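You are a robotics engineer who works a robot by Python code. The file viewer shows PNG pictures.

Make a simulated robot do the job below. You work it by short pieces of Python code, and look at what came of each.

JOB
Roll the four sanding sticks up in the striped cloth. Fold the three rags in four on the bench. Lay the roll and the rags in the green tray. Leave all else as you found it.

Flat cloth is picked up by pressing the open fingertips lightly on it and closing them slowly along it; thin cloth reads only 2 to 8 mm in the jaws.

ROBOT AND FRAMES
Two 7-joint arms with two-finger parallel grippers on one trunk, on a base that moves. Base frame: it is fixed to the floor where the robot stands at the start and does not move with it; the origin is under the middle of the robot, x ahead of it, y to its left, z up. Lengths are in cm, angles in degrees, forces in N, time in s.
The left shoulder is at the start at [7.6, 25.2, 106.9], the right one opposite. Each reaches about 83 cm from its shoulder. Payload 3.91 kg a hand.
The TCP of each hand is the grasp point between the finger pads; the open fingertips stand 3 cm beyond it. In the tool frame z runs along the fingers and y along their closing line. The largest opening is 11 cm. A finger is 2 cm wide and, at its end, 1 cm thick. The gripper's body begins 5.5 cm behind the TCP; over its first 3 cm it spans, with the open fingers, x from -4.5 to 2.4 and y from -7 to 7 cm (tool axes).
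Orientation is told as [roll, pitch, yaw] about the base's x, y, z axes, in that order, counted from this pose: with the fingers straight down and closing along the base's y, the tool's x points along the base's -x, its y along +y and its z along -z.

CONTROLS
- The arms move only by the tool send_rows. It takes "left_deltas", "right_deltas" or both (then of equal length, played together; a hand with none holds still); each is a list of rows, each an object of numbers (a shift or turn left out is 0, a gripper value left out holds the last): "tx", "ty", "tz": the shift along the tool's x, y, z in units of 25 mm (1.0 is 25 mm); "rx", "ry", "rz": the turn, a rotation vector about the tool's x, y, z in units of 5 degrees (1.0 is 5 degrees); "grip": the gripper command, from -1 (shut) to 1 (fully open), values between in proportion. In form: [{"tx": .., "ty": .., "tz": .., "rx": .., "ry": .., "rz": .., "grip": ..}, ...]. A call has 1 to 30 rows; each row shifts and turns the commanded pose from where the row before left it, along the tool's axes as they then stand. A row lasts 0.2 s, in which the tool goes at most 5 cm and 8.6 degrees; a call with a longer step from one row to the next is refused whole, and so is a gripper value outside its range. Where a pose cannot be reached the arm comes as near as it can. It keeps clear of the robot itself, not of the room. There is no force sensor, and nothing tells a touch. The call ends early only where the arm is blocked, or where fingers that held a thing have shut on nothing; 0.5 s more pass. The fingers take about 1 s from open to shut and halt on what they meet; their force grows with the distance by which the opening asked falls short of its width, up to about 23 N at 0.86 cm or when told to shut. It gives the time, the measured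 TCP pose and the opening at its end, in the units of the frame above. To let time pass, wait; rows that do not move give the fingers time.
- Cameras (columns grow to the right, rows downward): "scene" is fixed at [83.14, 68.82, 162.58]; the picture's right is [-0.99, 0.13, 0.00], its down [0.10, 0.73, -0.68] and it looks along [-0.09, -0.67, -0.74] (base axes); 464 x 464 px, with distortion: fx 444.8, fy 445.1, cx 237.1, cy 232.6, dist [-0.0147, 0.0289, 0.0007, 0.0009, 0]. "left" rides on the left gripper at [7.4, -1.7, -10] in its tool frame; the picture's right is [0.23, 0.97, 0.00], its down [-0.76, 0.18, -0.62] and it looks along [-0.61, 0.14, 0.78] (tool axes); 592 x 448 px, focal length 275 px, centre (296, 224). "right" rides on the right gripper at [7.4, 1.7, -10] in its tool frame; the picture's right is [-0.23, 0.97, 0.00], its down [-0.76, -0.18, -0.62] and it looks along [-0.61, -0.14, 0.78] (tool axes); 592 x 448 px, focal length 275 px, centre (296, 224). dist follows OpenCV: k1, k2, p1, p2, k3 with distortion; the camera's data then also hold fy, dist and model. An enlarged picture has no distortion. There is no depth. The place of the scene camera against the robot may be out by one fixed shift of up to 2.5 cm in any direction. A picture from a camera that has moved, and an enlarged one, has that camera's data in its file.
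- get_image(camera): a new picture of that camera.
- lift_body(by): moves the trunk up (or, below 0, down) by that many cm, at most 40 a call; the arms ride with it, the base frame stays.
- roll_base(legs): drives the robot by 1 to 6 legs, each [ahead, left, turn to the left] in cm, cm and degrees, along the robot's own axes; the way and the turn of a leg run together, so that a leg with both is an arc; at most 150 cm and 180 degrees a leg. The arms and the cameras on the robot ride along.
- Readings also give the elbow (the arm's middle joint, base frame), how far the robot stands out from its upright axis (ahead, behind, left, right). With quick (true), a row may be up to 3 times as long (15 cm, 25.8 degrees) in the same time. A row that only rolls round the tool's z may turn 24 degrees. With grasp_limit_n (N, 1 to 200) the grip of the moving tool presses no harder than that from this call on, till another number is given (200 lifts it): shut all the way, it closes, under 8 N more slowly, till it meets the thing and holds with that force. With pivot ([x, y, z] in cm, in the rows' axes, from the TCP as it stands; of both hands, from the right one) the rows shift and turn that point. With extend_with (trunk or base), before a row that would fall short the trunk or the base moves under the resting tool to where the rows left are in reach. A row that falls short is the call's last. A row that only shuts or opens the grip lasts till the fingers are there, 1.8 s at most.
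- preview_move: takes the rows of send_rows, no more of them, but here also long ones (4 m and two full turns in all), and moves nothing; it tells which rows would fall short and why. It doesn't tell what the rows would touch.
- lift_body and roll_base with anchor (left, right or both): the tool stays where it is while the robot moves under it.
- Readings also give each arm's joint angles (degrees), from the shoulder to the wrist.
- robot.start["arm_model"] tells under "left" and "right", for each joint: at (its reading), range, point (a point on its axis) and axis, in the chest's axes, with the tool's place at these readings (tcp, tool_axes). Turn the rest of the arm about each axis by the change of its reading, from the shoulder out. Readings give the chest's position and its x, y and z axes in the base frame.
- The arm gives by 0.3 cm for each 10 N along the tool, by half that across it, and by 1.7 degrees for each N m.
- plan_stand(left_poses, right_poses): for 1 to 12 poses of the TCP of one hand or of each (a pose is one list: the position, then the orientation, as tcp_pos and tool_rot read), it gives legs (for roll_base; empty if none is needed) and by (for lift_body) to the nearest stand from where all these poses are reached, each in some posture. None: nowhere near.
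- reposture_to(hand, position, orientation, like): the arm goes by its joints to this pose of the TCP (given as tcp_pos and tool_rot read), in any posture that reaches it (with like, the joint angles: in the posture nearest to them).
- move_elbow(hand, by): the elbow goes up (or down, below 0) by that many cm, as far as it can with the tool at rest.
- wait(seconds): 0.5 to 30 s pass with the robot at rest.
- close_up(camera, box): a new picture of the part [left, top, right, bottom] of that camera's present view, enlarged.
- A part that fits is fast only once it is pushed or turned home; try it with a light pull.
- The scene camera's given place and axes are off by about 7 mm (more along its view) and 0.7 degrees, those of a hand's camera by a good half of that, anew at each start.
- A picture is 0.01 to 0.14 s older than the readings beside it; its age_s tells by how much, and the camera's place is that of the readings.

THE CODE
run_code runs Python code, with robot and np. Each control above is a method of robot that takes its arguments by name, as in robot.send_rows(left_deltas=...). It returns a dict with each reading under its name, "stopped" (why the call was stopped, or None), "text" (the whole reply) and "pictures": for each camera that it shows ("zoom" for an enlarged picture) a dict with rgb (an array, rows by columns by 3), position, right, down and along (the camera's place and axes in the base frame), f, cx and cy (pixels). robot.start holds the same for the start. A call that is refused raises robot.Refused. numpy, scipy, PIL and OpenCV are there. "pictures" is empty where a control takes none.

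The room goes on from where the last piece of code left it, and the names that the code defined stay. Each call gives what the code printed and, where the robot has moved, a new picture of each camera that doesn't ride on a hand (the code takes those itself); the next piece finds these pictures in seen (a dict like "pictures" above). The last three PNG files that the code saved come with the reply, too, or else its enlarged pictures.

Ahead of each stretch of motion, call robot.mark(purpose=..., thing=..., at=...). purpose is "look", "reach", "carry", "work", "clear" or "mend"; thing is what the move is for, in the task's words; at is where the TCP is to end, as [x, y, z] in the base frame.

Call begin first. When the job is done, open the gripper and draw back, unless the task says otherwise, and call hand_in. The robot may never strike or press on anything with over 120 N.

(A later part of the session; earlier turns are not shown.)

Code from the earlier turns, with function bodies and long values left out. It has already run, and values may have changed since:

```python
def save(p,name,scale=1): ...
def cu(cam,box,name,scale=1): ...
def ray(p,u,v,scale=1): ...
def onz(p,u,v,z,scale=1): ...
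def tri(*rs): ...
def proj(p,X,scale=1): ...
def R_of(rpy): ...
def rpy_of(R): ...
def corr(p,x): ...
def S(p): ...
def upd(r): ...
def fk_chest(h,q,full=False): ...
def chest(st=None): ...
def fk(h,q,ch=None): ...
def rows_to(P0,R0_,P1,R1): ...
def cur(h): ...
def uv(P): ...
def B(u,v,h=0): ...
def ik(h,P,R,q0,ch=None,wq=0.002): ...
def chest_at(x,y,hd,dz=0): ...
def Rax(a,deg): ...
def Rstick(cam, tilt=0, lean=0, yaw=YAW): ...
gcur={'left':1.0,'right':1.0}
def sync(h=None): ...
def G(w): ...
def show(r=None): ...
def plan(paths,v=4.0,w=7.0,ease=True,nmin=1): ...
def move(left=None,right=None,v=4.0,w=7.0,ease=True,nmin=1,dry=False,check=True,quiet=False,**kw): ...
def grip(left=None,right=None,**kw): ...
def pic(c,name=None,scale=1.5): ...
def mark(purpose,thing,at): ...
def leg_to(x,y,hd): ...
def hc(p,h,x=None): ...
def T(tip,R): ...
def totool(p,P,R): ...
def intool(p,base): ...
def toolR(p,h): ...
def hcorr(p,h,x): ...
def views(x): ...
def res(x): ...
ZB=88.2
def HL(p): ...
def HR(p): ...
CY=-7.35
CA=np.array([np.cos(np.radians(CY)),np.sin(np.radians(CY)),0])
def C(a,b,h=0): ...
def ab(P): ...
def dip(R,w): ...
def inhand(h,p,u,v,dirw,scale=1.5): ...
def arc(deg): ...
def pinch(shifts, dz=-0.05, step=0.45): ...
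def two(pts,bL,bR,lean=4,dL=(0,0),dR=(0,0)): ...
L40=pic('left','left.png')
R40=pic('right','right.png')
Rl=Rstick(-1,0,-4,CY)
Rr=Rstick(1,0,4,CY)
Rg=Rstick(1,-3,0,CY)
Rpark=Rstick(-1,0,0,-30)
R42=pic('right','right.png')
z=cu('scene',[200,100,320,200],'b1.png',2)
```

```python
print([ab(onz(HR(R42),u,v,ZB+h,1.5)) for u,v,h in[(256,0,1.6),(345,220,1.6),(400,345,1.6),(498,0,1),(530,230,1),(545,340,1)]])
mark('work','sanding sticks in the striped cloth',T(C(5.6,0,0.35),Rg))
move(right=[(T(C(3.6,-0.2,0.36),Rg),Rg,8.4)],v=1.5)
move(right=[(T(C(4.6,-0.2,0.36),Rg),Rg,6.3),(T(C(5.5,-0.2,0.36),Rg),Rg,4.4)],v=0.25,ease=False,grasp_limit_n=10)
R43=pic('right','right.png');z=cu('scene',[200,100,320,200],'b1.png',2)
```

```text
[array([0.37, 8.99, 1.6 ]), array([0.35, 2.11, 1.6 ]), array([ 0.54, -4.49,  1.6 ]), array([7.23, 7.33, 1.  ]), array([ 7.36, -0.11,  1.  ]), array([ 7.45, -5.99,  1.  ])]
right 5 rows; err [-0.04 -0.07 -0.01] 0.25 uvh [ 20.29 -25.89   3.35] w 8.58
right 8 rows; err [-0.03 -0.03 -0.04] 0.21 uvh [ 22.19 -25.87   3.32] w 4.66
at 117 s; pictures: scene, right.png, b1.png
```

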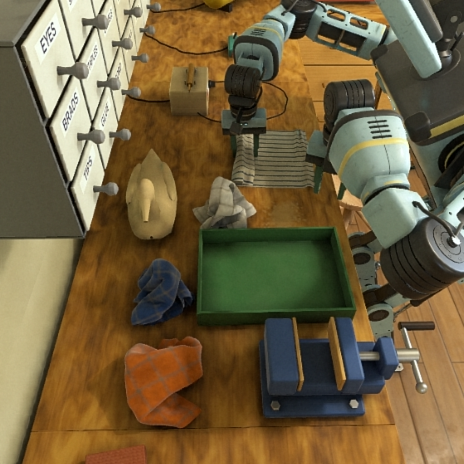

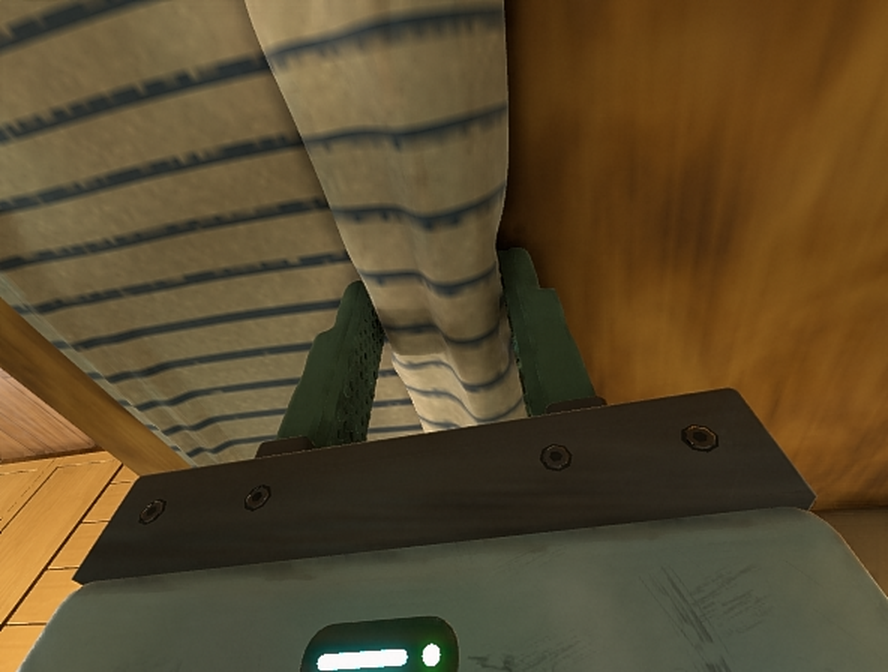

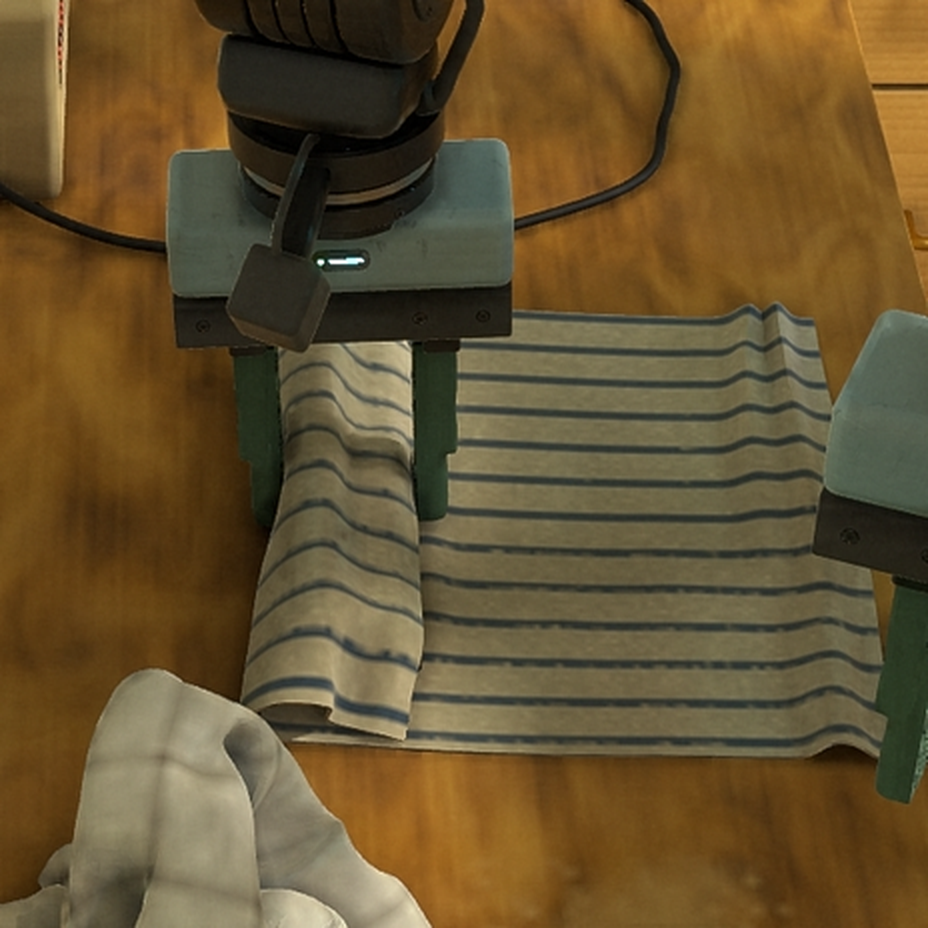

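```python
move(right=[(T(C(6.0,-0.2,0.36),Rg),Rg,2.8)],v=0.13,ease=False)
R44=pic('right','right.png');z=cu('scene',[200,100,320,200],'b1.png',2)
```

```text
right 4 rows; err [-0.04 -0.05  0.03] 0.15 uvh [ 22.69 -25.9    3.39] w 4.44
at 119 s; pictures: scene, right.png, b1.png
```

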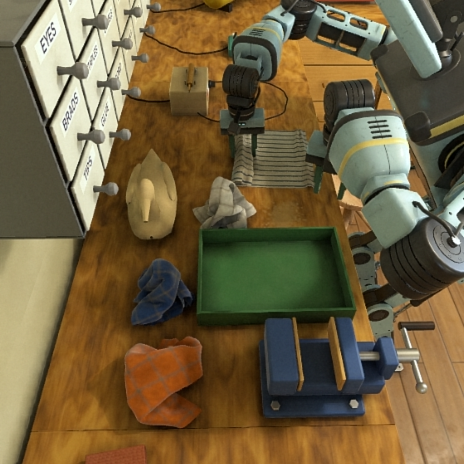

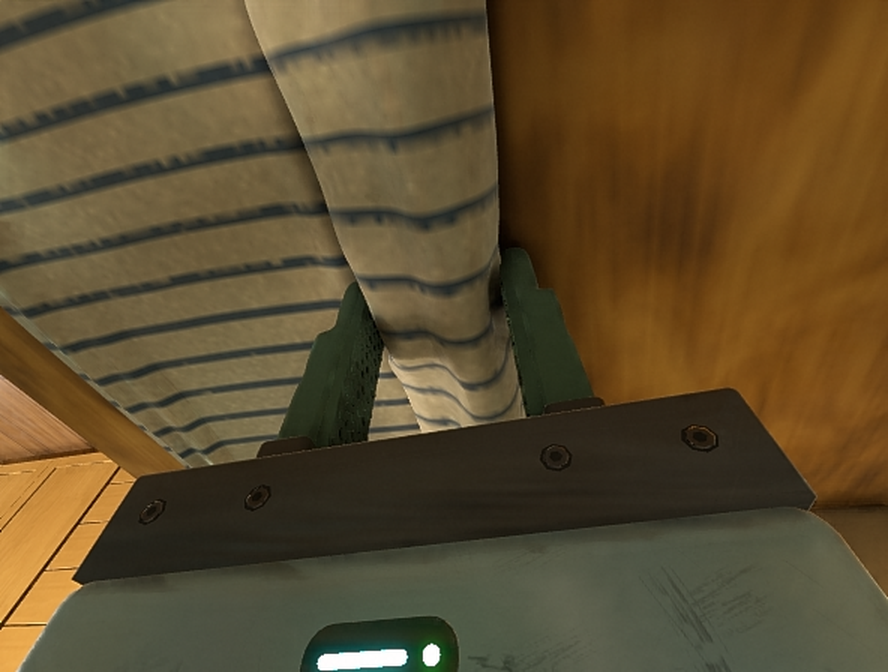

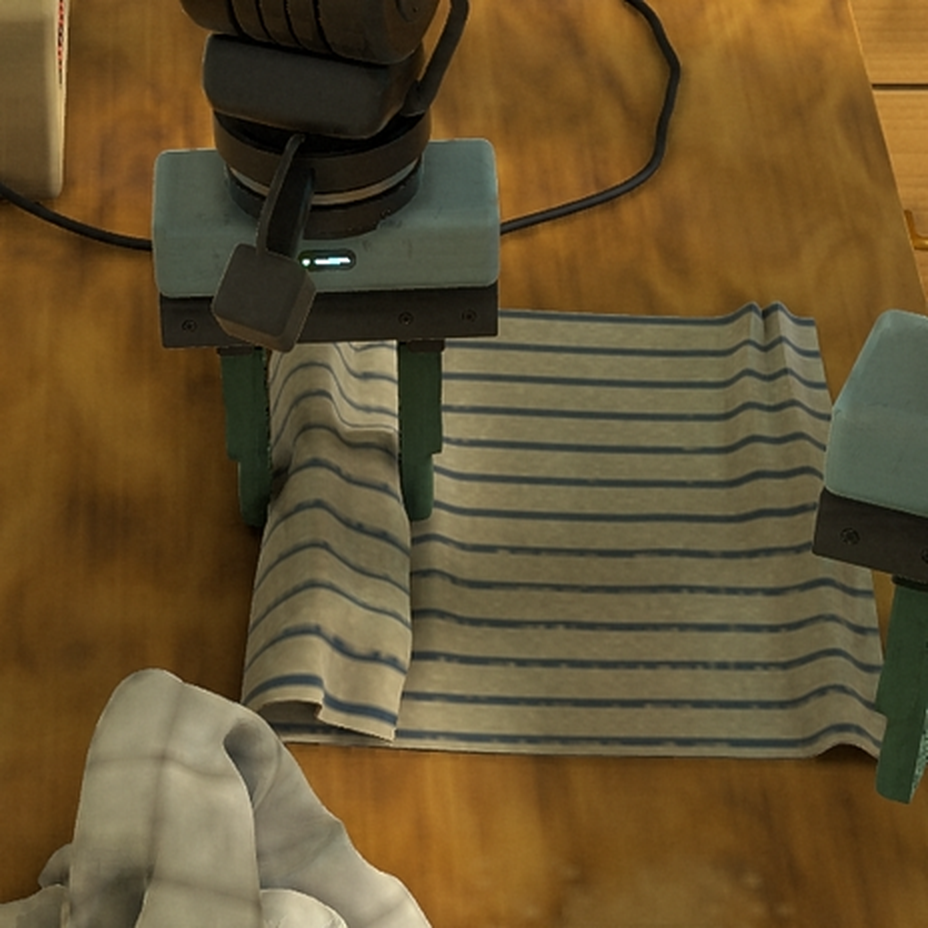

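```python
mark('reach','striped cloth',T(C(-11,-9.8,0.2),Rr))
grip(right=5.4,grasp_limit_n=200)
Rl=Rstick(-1,0,-4,CY);Rr=Rstick(1,0,4,CY)
move(right=[(T(C(6.0,-0.2,4.5),Rg),Rg,6),(T(C(-2,-5,6),Rr),Rr,4.5),(T(C(-10.5,-9.8,3.5),Rr),Rr,3.7)],
     left=[(T(B(6,-2,10.5),Rstick(-1,0,0,-22)),Rstick(-1,0,0,-22)),(T(B(6,-10,7),Rstick(-1,0,-2,-12)),Rstick(-1,0,-2,-12)),(T(C(-10.5,9.8,3.5),Rl),Rl,3.7)],v=3)
L45=pic('left','left.png');R45=pic('right','right.png');z=cu('scene',[200,100,320,200],'b1.png',2)
```

```text
grip 3.96 5.44 None
left 11 rows; err [ 0.02  0.07 -0.05] 0.27 uvh [  6.22 -15.35   6.44] w 3.66
right 11 rows; err [-0.11  0.   -0.  ] 0.15 uvh [  5.83 -35.44   6.49] w 3.81
at 123 s; pictures: scene, left.png, right.png, b1.png
```

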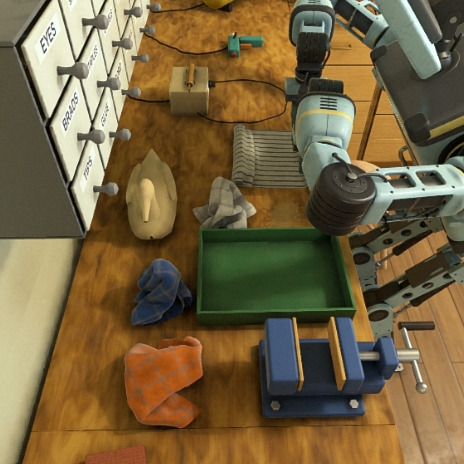

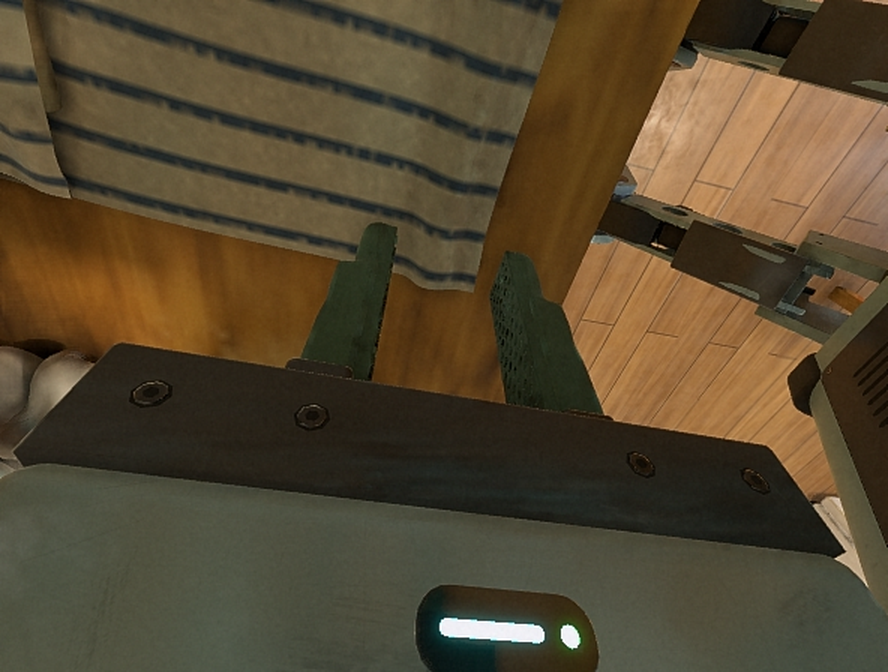

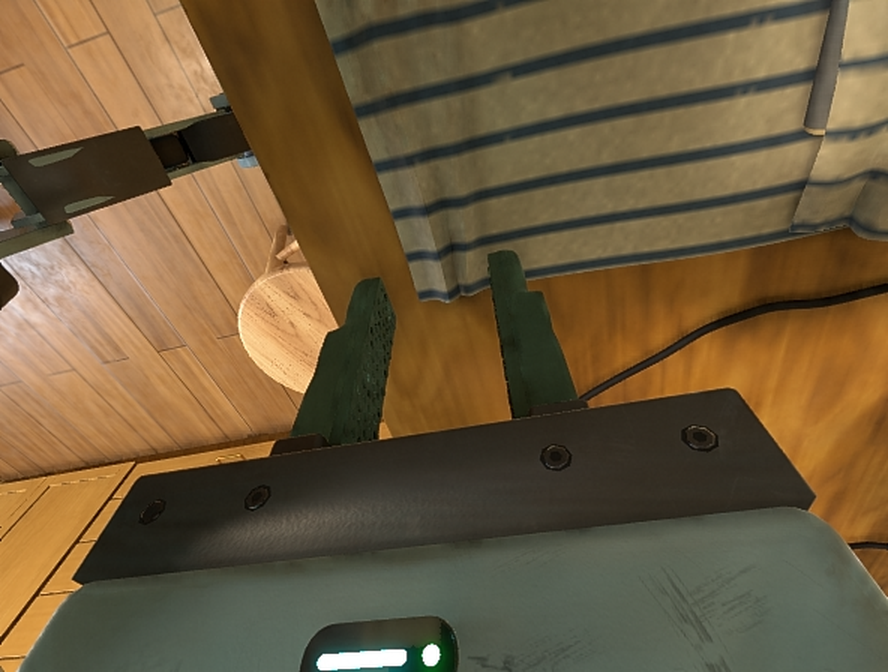

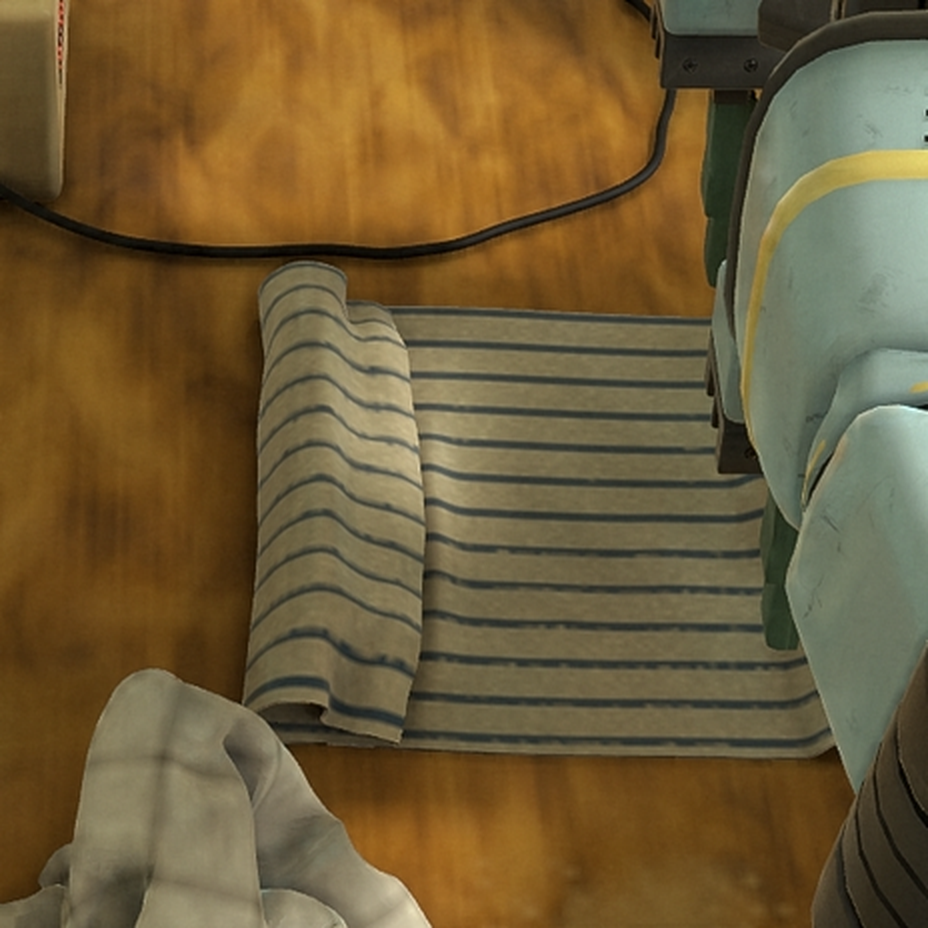

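```python
eL=[ab(onz(HL(L45),u,v,ZB+.25,1.5)) for u,v in[(563,0),(497,195),(474,292)]];eR=[ab(onz(HR(R45),u,v,ZB+.25,1.5)) for u,v in[(316,0),(392,215),(420,301)]];print(eL,eR)
print('foot',ab(onz(HL(L45),58,112,ZB+.6,1.5)),ab(onz(HR(R45),805,130,ZB+.6,1.5)),[ab(onz(S(z),u,v,ZB+h,2)) for u,v,h in[(425,520,1.3),(257,520,1),(245,700,1),(258,295,1)]])
aL=np.interp(9.8,[e[1] for e in eL],[e[0] for e in eL])+0.45+1.85;aR=np.interp(9.8,[-e[1] for e in eR],[e[0] for e in eR])+0.45+1.85;print(aL,aR)
tl_=C(aL,9.8,0.12);tr2=C(aR,-9.8,0.12)
move(left=[(T(tl_+[0,0,1],Rl),Rl),(T(tl_,Rl),Rl)],right=[(T(tr2+[0,0,1],Rr),Rr),(T(tr2,Rr),Rr)],v=1.3)
pinch({'left':1.5*CA,'right':1.5*CA},dz=-0.08)
L46=pic('left','left.png');R46=pic('right','right.png')
```

```text
[array([-12.47,   1.86,   0.25]), array([-12.21,   8.09,   0.25]), array([-12.47,  12.51,   0.25])] [array([-12.35,  -0.69,   0.25]), array([-12.09,  -7.81,   0.25]), array([-12.04, -11.97,   0.25])]
foot [3.41 8.58 0.6 ] [ 3.14 -8.13  0.6 ] [array([3.06, 1.66, 1.3 ]), array([8.86, 1.28, 1.  ]), array([ 9.32, 10.71,  1.  ]), array([  8.72, -12.11,   1.  ])]
-10.012448621117533 -9.767253287760886
left 5 rows; err [0.04 0.05 0.1 ] 0.28 uvh [  6.72 -15.37   3.21] w 3.66
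right 5 rows; err [-0.02 -0.04  0.12] 0.2 uvh [  6.65 -35.49   3.23] w 3.63
left err [0.02 0.04 0.19] w 0.3 None
right err [-0.07  0.01  0.18] w 0.37 None
at 127 s; pictures: scene, left.png, right.png
```

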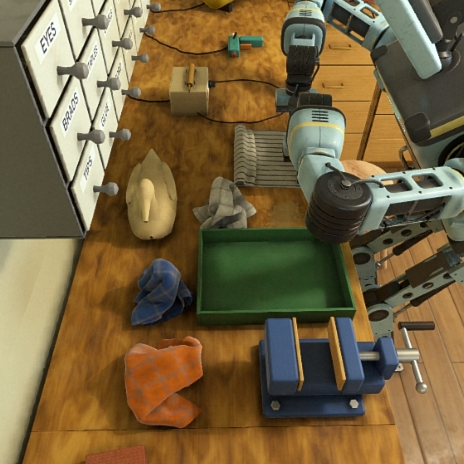

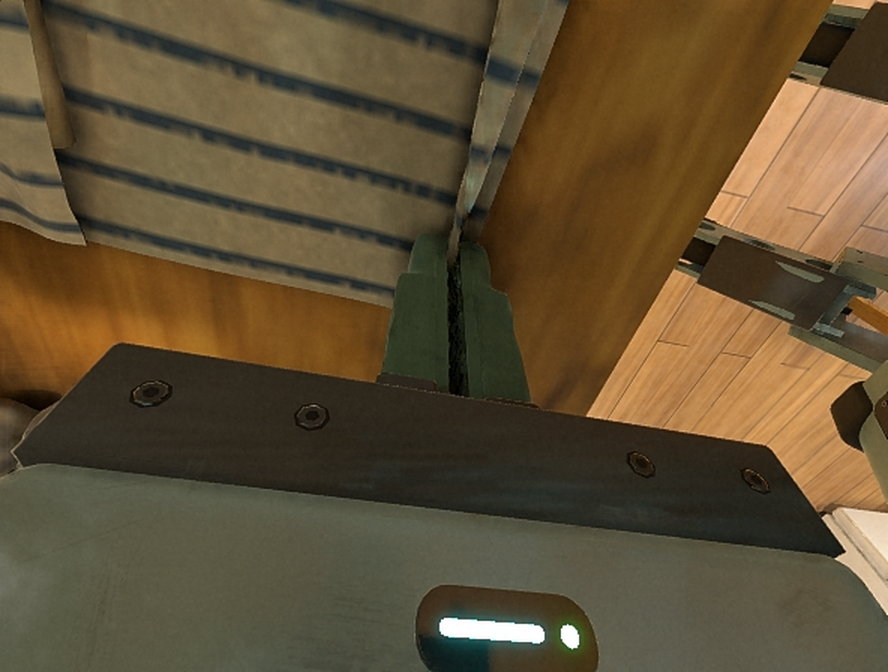

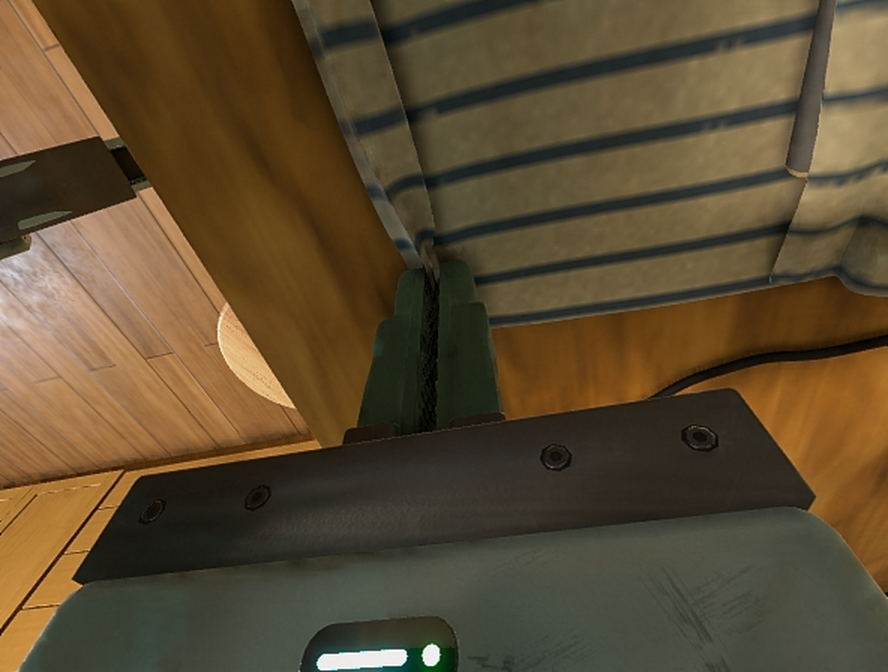

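```python
mark('work','striped cloth',T(C(11.5,9.8,1.4),Rstick(-1,-10,-4,CY)))
move(**two([(-7.5,3.3,0),(-4.6,7.3,0),(-0.6,9.8,-2),(3.5,10.5,-4),(7.5,9.3,-7),(10.4,6.3,-10)],9.8,-9.8),v=2.0,w=5)
L47=pic('left','left.png');R47=pic('right','right.png');z=cu('scene',[200,110,300,210],'b1.png',2)
```

```text
left 16 rows; err [-0.    0.08 -0.03] 0.31 uvh [ 27.61 -15.62   9.22] w 0.26
right 16 rows; err [-0.01 -0.03 -0.02] 0.18 uvh [ 27.35 -35.74   9.23] w 0.37
at 131 s; pictures: scene, left.png, right.png, b1.png
```

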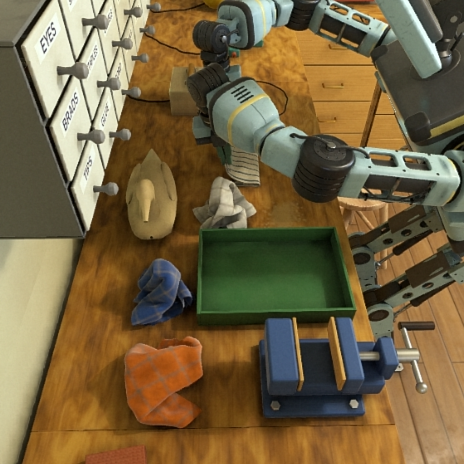

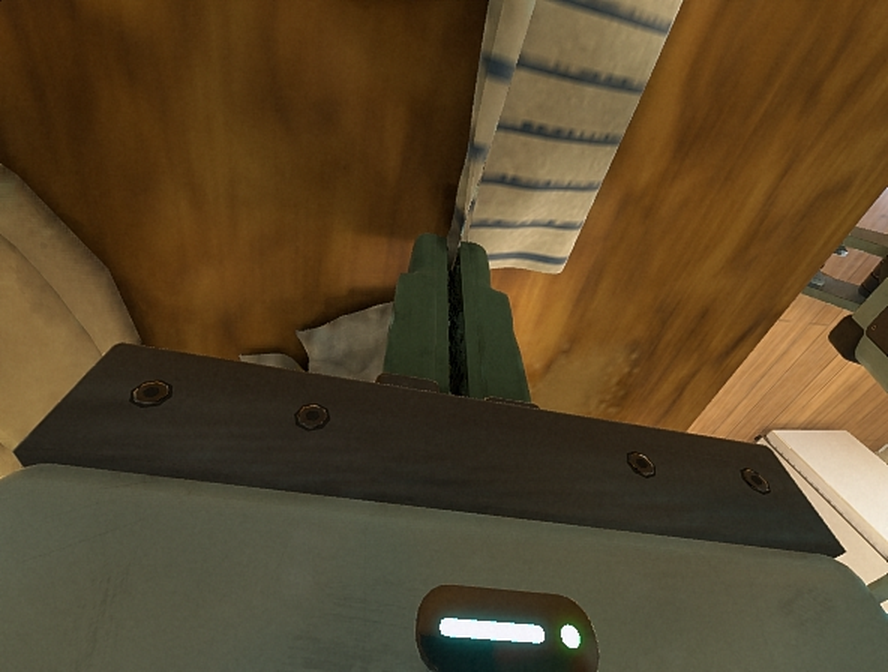

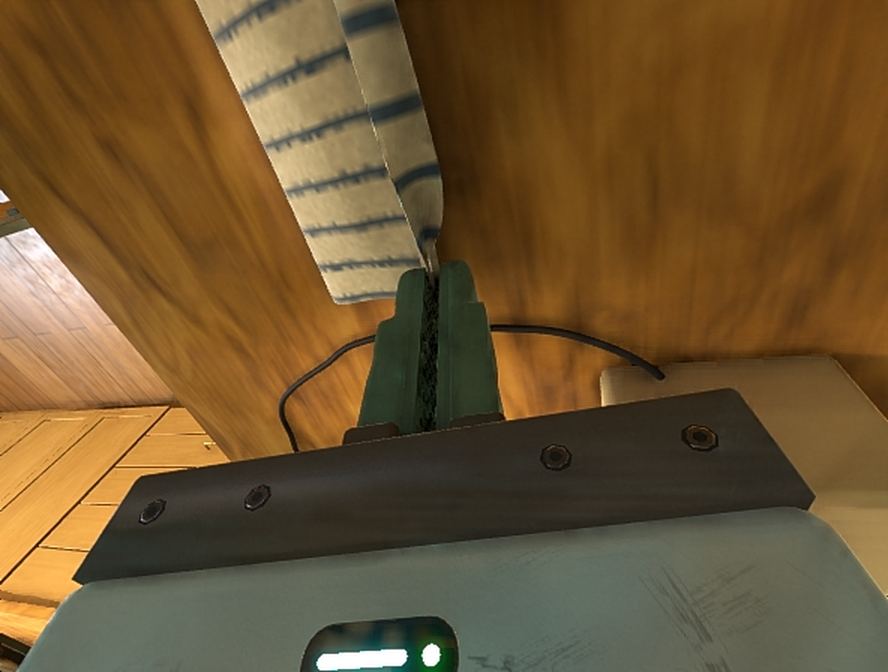

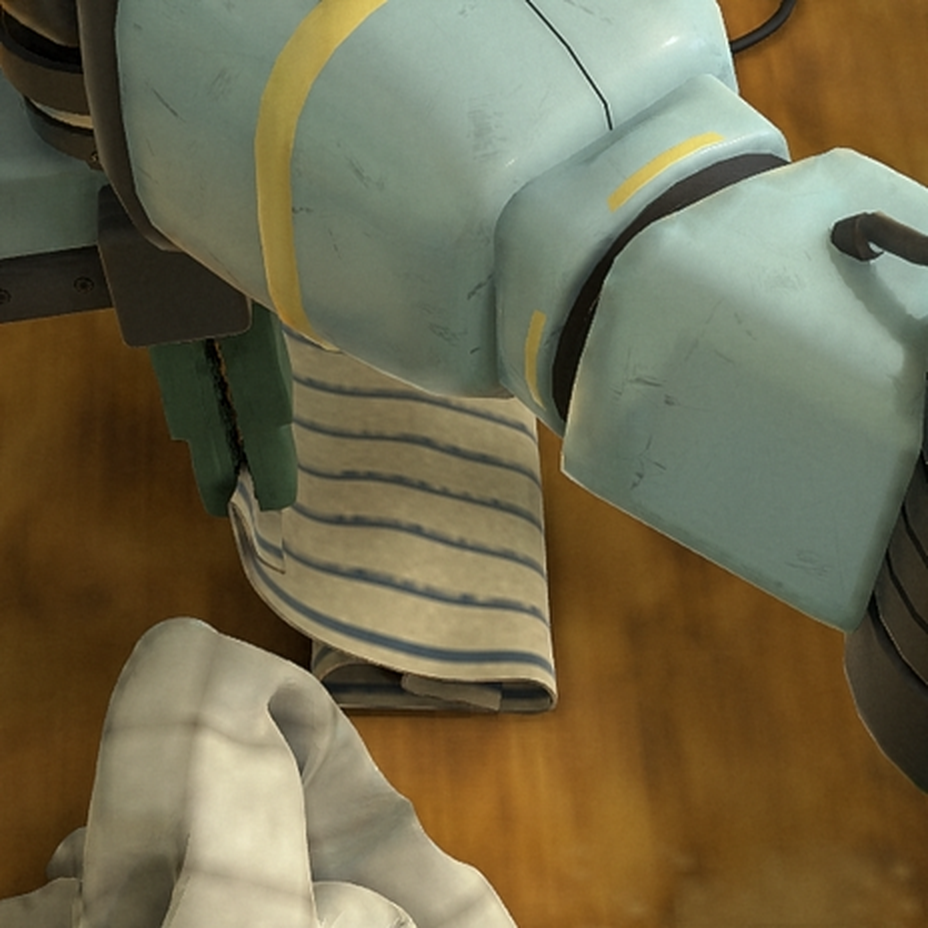

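```python
print([ab(onz(S(z),u,v,ZB+h,2)) for u,v,h in[(557,695,.7),(545,500,.8),(497,708,.4),(313,665,1.3)]])
move(**two([(12.0,3.9,-10),(12.4,1.3,-10)],9.8,-9.8),v=1.0,w=5)
L48=pic('left','left.png');R48=pic('right','right.png');z=cu('scene',[200,110,300,210],'b1.png',2)
```

```text
[array([ 2.16, 12.03,  0.7 ]), array([2.11, 3.82, 0.8 ]), array([ 3.79, 12.22,  0.4 ]), array([ 8.79, 11.48,  1.3 ])]
left 8 rows; err [-0.    0.06 -0.04] 0.3 uvh [ 29.61 -15.67   4.21] w 0.26
right 8 rows; err [-0.05 -0.01 -0.01] 0.11 uvh [ 29.3  -35.76   4.24] w 0.37
at 133 s; pictures: scene, left.png, right.png, b1.png
```

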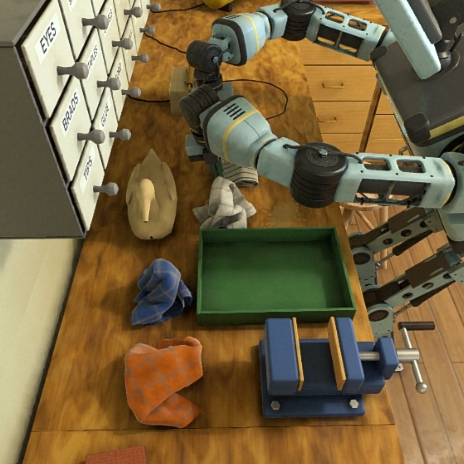

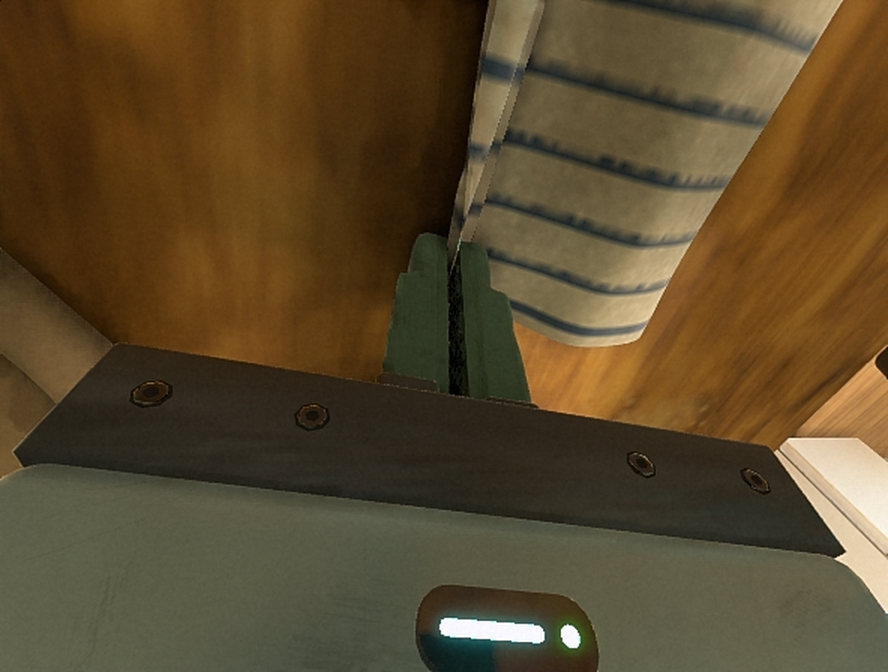

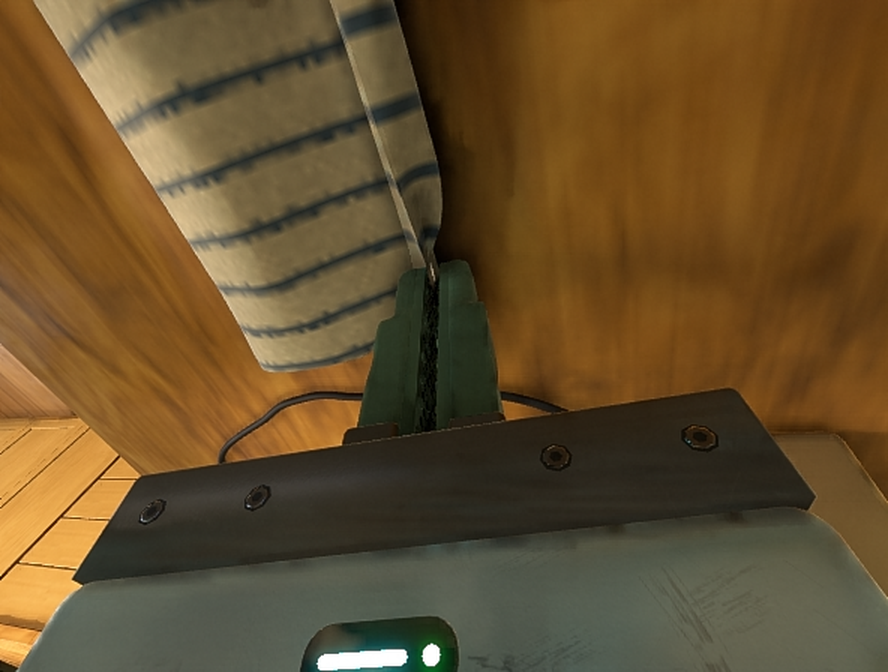

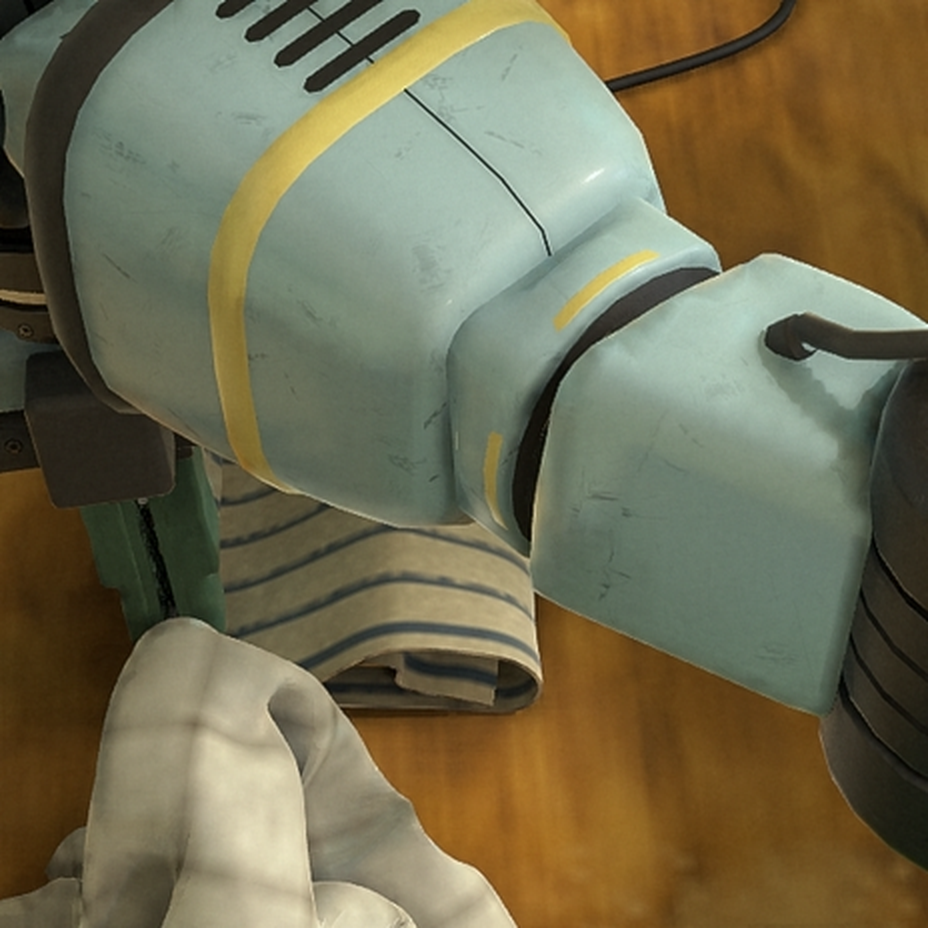

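```python
mark('reach','roll',T(C(5.6,0,5),Rg))
grip(left=1.8,right=1.8)
Rl=Rstick(-1,-8,-4,CY);Rr=Rstick(1,-8,4,CY)
move(left=[(T(C(13.3,9.8,3.5),Rl),Rl),(T(C(10,11,8),Rstick(-1,0,-4,CY)),Rstick(-1,0,-4,CY),3),(T(B(14,-5,11.5),Rstick(-1,0,0,-20)),Rstick(-1,0,0,-20)),(T(B(6,2,12),Rpark),Rpark)],
     right=[(T(C(13.3,-9.8,3.5),Rr),Rr),(T(C(11.5,-9,6.5),Rr),Rr,4),(T(C(8,-5,6.5),Rg),Rg,7),(T(C(5.6,-0.2,5.2),Rg),Rg,8)],v=3)
R49=pic('right','right.png');z=cu('scene',[190,110,290,210],'b1.png',2)
```

```text
grip 1.78 1.78 None
left 14 rows; err [-0.06  0.07 -0.01] 0.44 uvh [ 5.93  2.07 14.99] w 3.03
right 14 rows; err [-0.07 -0.02  0.03] 0.32 uvh [ 22.25 -25.86   8.23] w 7.99
at 137 s; pictures: scene, right.png, b1.png
```

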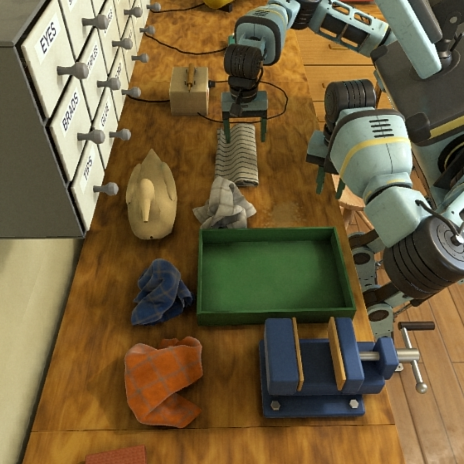

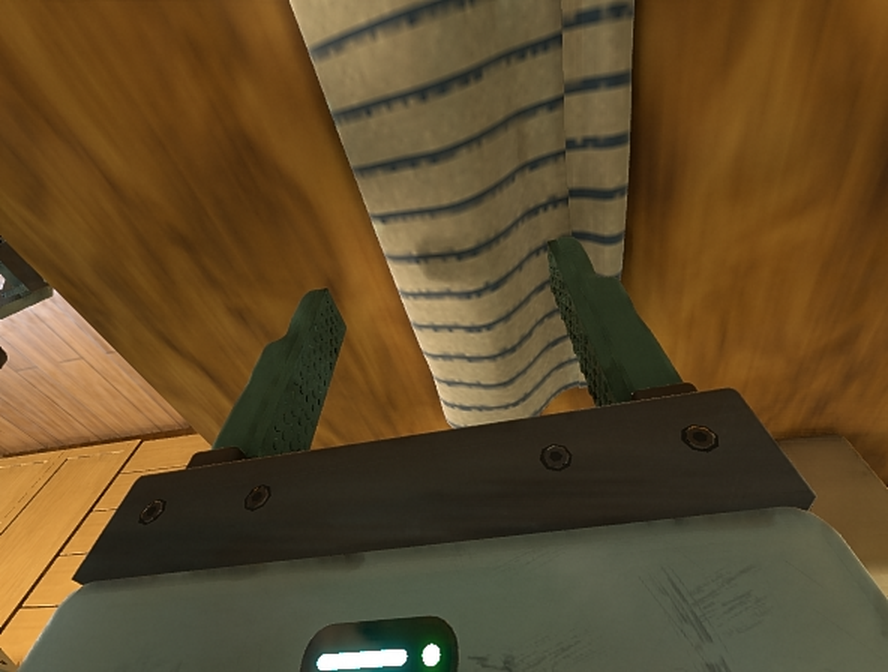

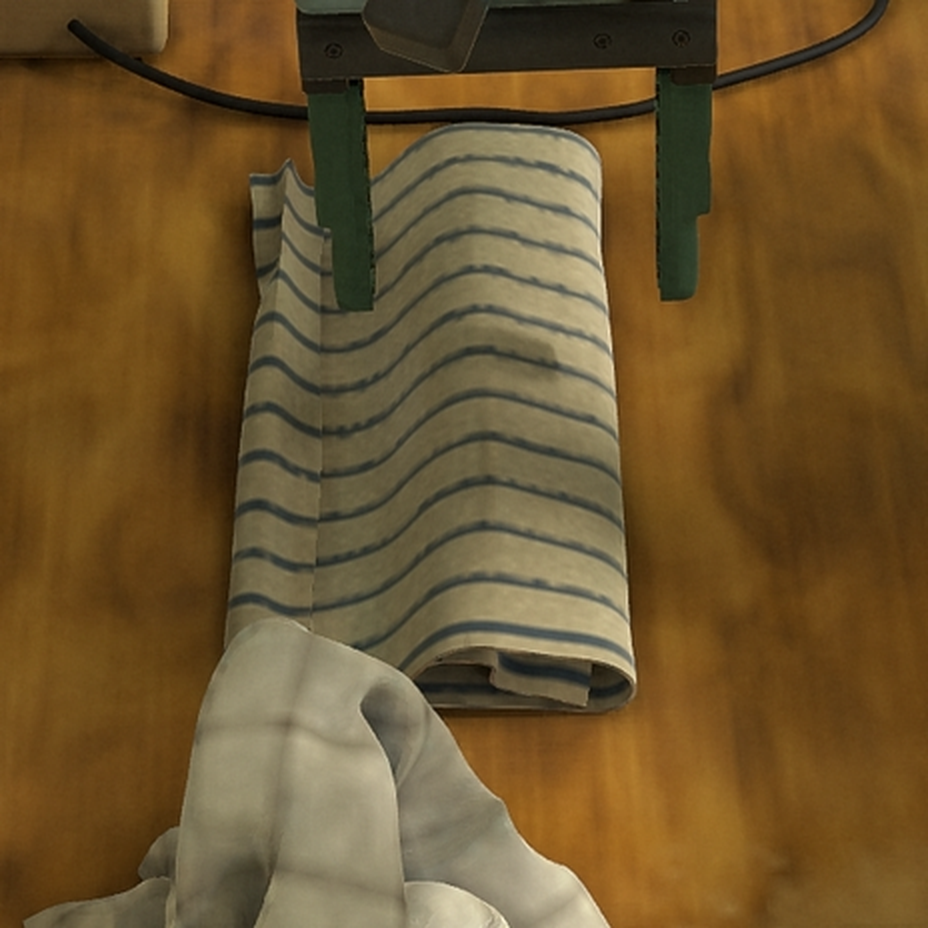

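```python
print([ab(onz(HR(R49),u,v,ZB+h,1.5)) for u,v,h in[(290,0,1.2),(385,245,1.2),(563,0,.6),(568,230,.6),(634,0,1),(625,240,1)]])
Rg0=Rstick(1,0,0,CY)
move(right=[(T(C(5.35,-0.2,3.0),Rg0),Rg0,7.4),(T(C(5.35,-0.2,0.33),Rg0),Rg0)],v=1.2)
move(right=[(T(C(5.6,-0.2,0.33),Rg0),Rg0,3.6)],v=0.035,ease=False,grasp_limit_n=16)
R50=pic('right','right.png');z=cu('scene',[190,110,290,210],'b1.png',2)
```

```text
[array([2.65, 8.91, 1.2 ]), array([2.87, 0.01, 1.2 ]), array([11.24,  6.82,  0.6 ]), array([10.95, -1.27,  0.6 ]), array([13.33,  6.31,  1.  ]), array([13.27, -2.06,  1.  ])]
right 7 rows; err [-0.03 -0.1   0.01] 0.44 uvh [ 21.9  -25.94   3.34] w 7.4
right 8 rows; err [-0.04 -0.07  0.05] 0.44 uvh [ 22.13 -25.91   3.38] w 3.59
at 142 s; pictures: scene, right.png, b1.png
```

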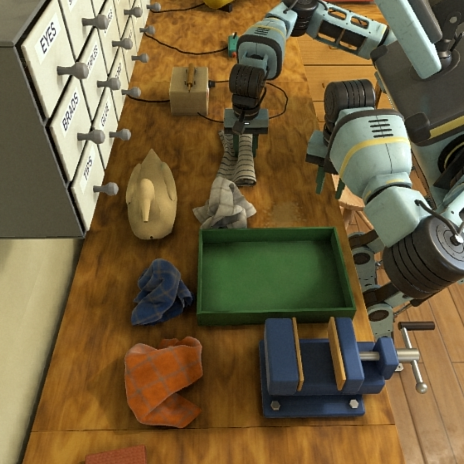

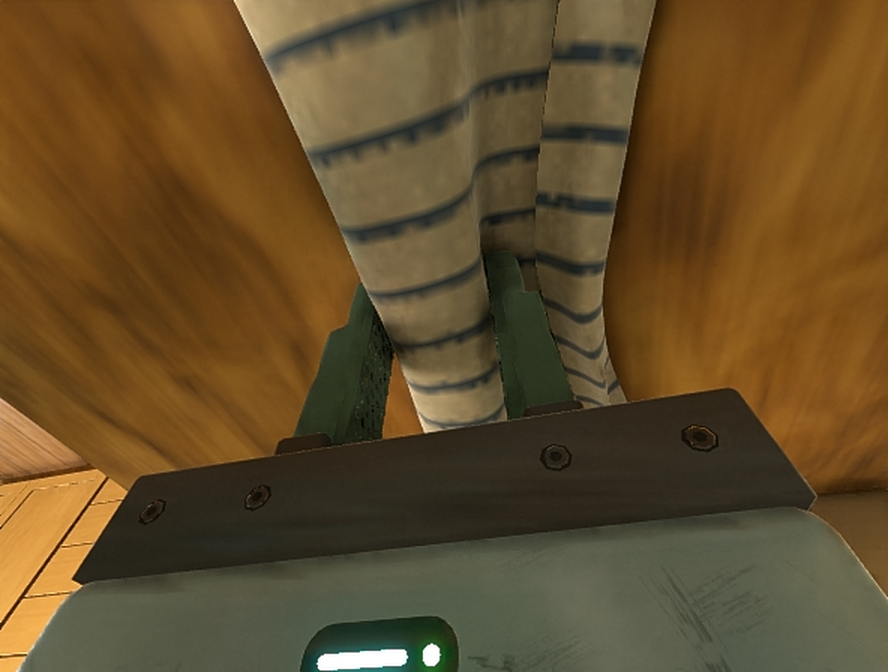

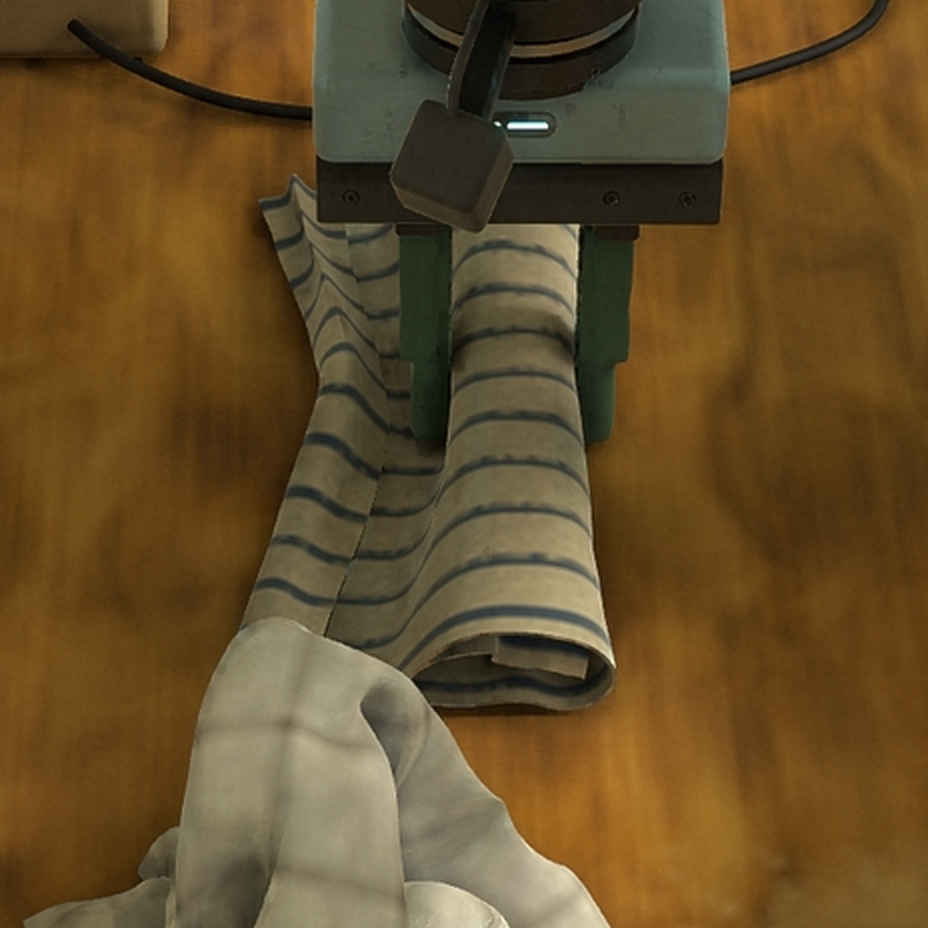

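```python
move(right=[(None,None,2.2)],nmin=3,ease=False)
mark('work','roll',T(C(8,-0.6,8),Rstick(1,15,0,CY)))
move(right=[(T(C(6,-0.3,3),Rstick(1,2,0,CY)),Rstick(1,2,0,CY)),(T(C(8,-0.6,8),Rstick(1,10,0,CY)),Rstick(1,10,0,CY))],v=1.5)
R51=pic('right','right.png');z=cu('scene',[190,90,290,210],'b1.png',2)
```

```text
right 3 rows; err [-0.04  0.    0.17] 0.32 uvh [ 22.13 -25.84   3.5 ] w 3.15
STOPPED stopped in row 6 (right hand): the held thing left the tool; the commanded pose is now the measured one
left uvh [ 5.97  2.06 14.98] xyz [53.17, 1.36, 103.18] rot [-0.2, 0.1, 59.8] w 3.03 q [138, 52, -77, 129, -65, 102, -32] elb [ 49.  31. 114.]
right uvh [ 23.07 -26.17   8.69] xyz [66.91, -28.65, 96.89] rot [5.9, 0.2, -97.5] w 2.18 q [145, 22, -106, 95, -75, 80, -20] elb [ 48. -54. 119.]
t 144.8 base [14.81, -14.98, -6.1] chest [20.57, -15.65, 108.08] stopped stopped in row 6 (right hand): the held thing left the tool; the commanded pose is now the measured one
Traceback (most recent call last):
  File "code75", line 4, in <module>
    move(right=[(T(C(6,-0.3,3),Rstick(1,2,0,CY)),Rstick(1,2,0,CY)),(T(C(8,-0.6,8),Rstick(1,10,0,CY)),Rstick(1,10,0,CY))],v=1.5)
    ~~~~^^^^^^^^^^^^^^^^^^^^^^^^^^^^^^^^^^^^^^^^^^^^^^^^^^^^^^^^^^^^^^^^^^^^^^^^^^^^^^^^^^^^^^^^^^^^^^^^^^^^^^^^^^^^^^^^^^^^^^^
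  File "code10", line 59, in move
    print('STOPPED',r['stopped']);sync();show();raise RuntimeError('stopped')
                                                ^^^^^^^^^^^^^^^^^^^^^^^^^^^^^
RuntimeError: stopped
at 145 s; pictures: scene
```

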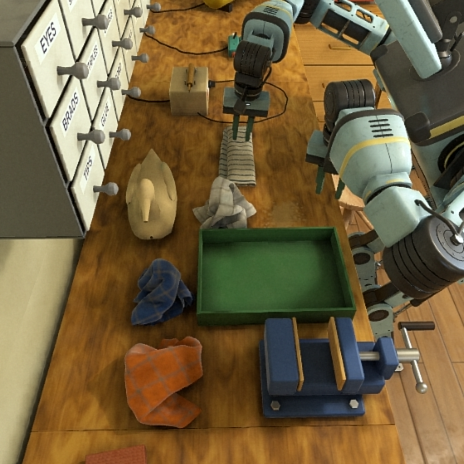

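```python
gcur['right']=G(2.2)
R51=pic('right','right.png');z=cu('scene',[190,110,290,210],'b1.png',2);z9=cu('scene',[212,158,268,198],'left.png',2)
```

```text
at 145 s; pictures: right.png, b1.png, left.png
```

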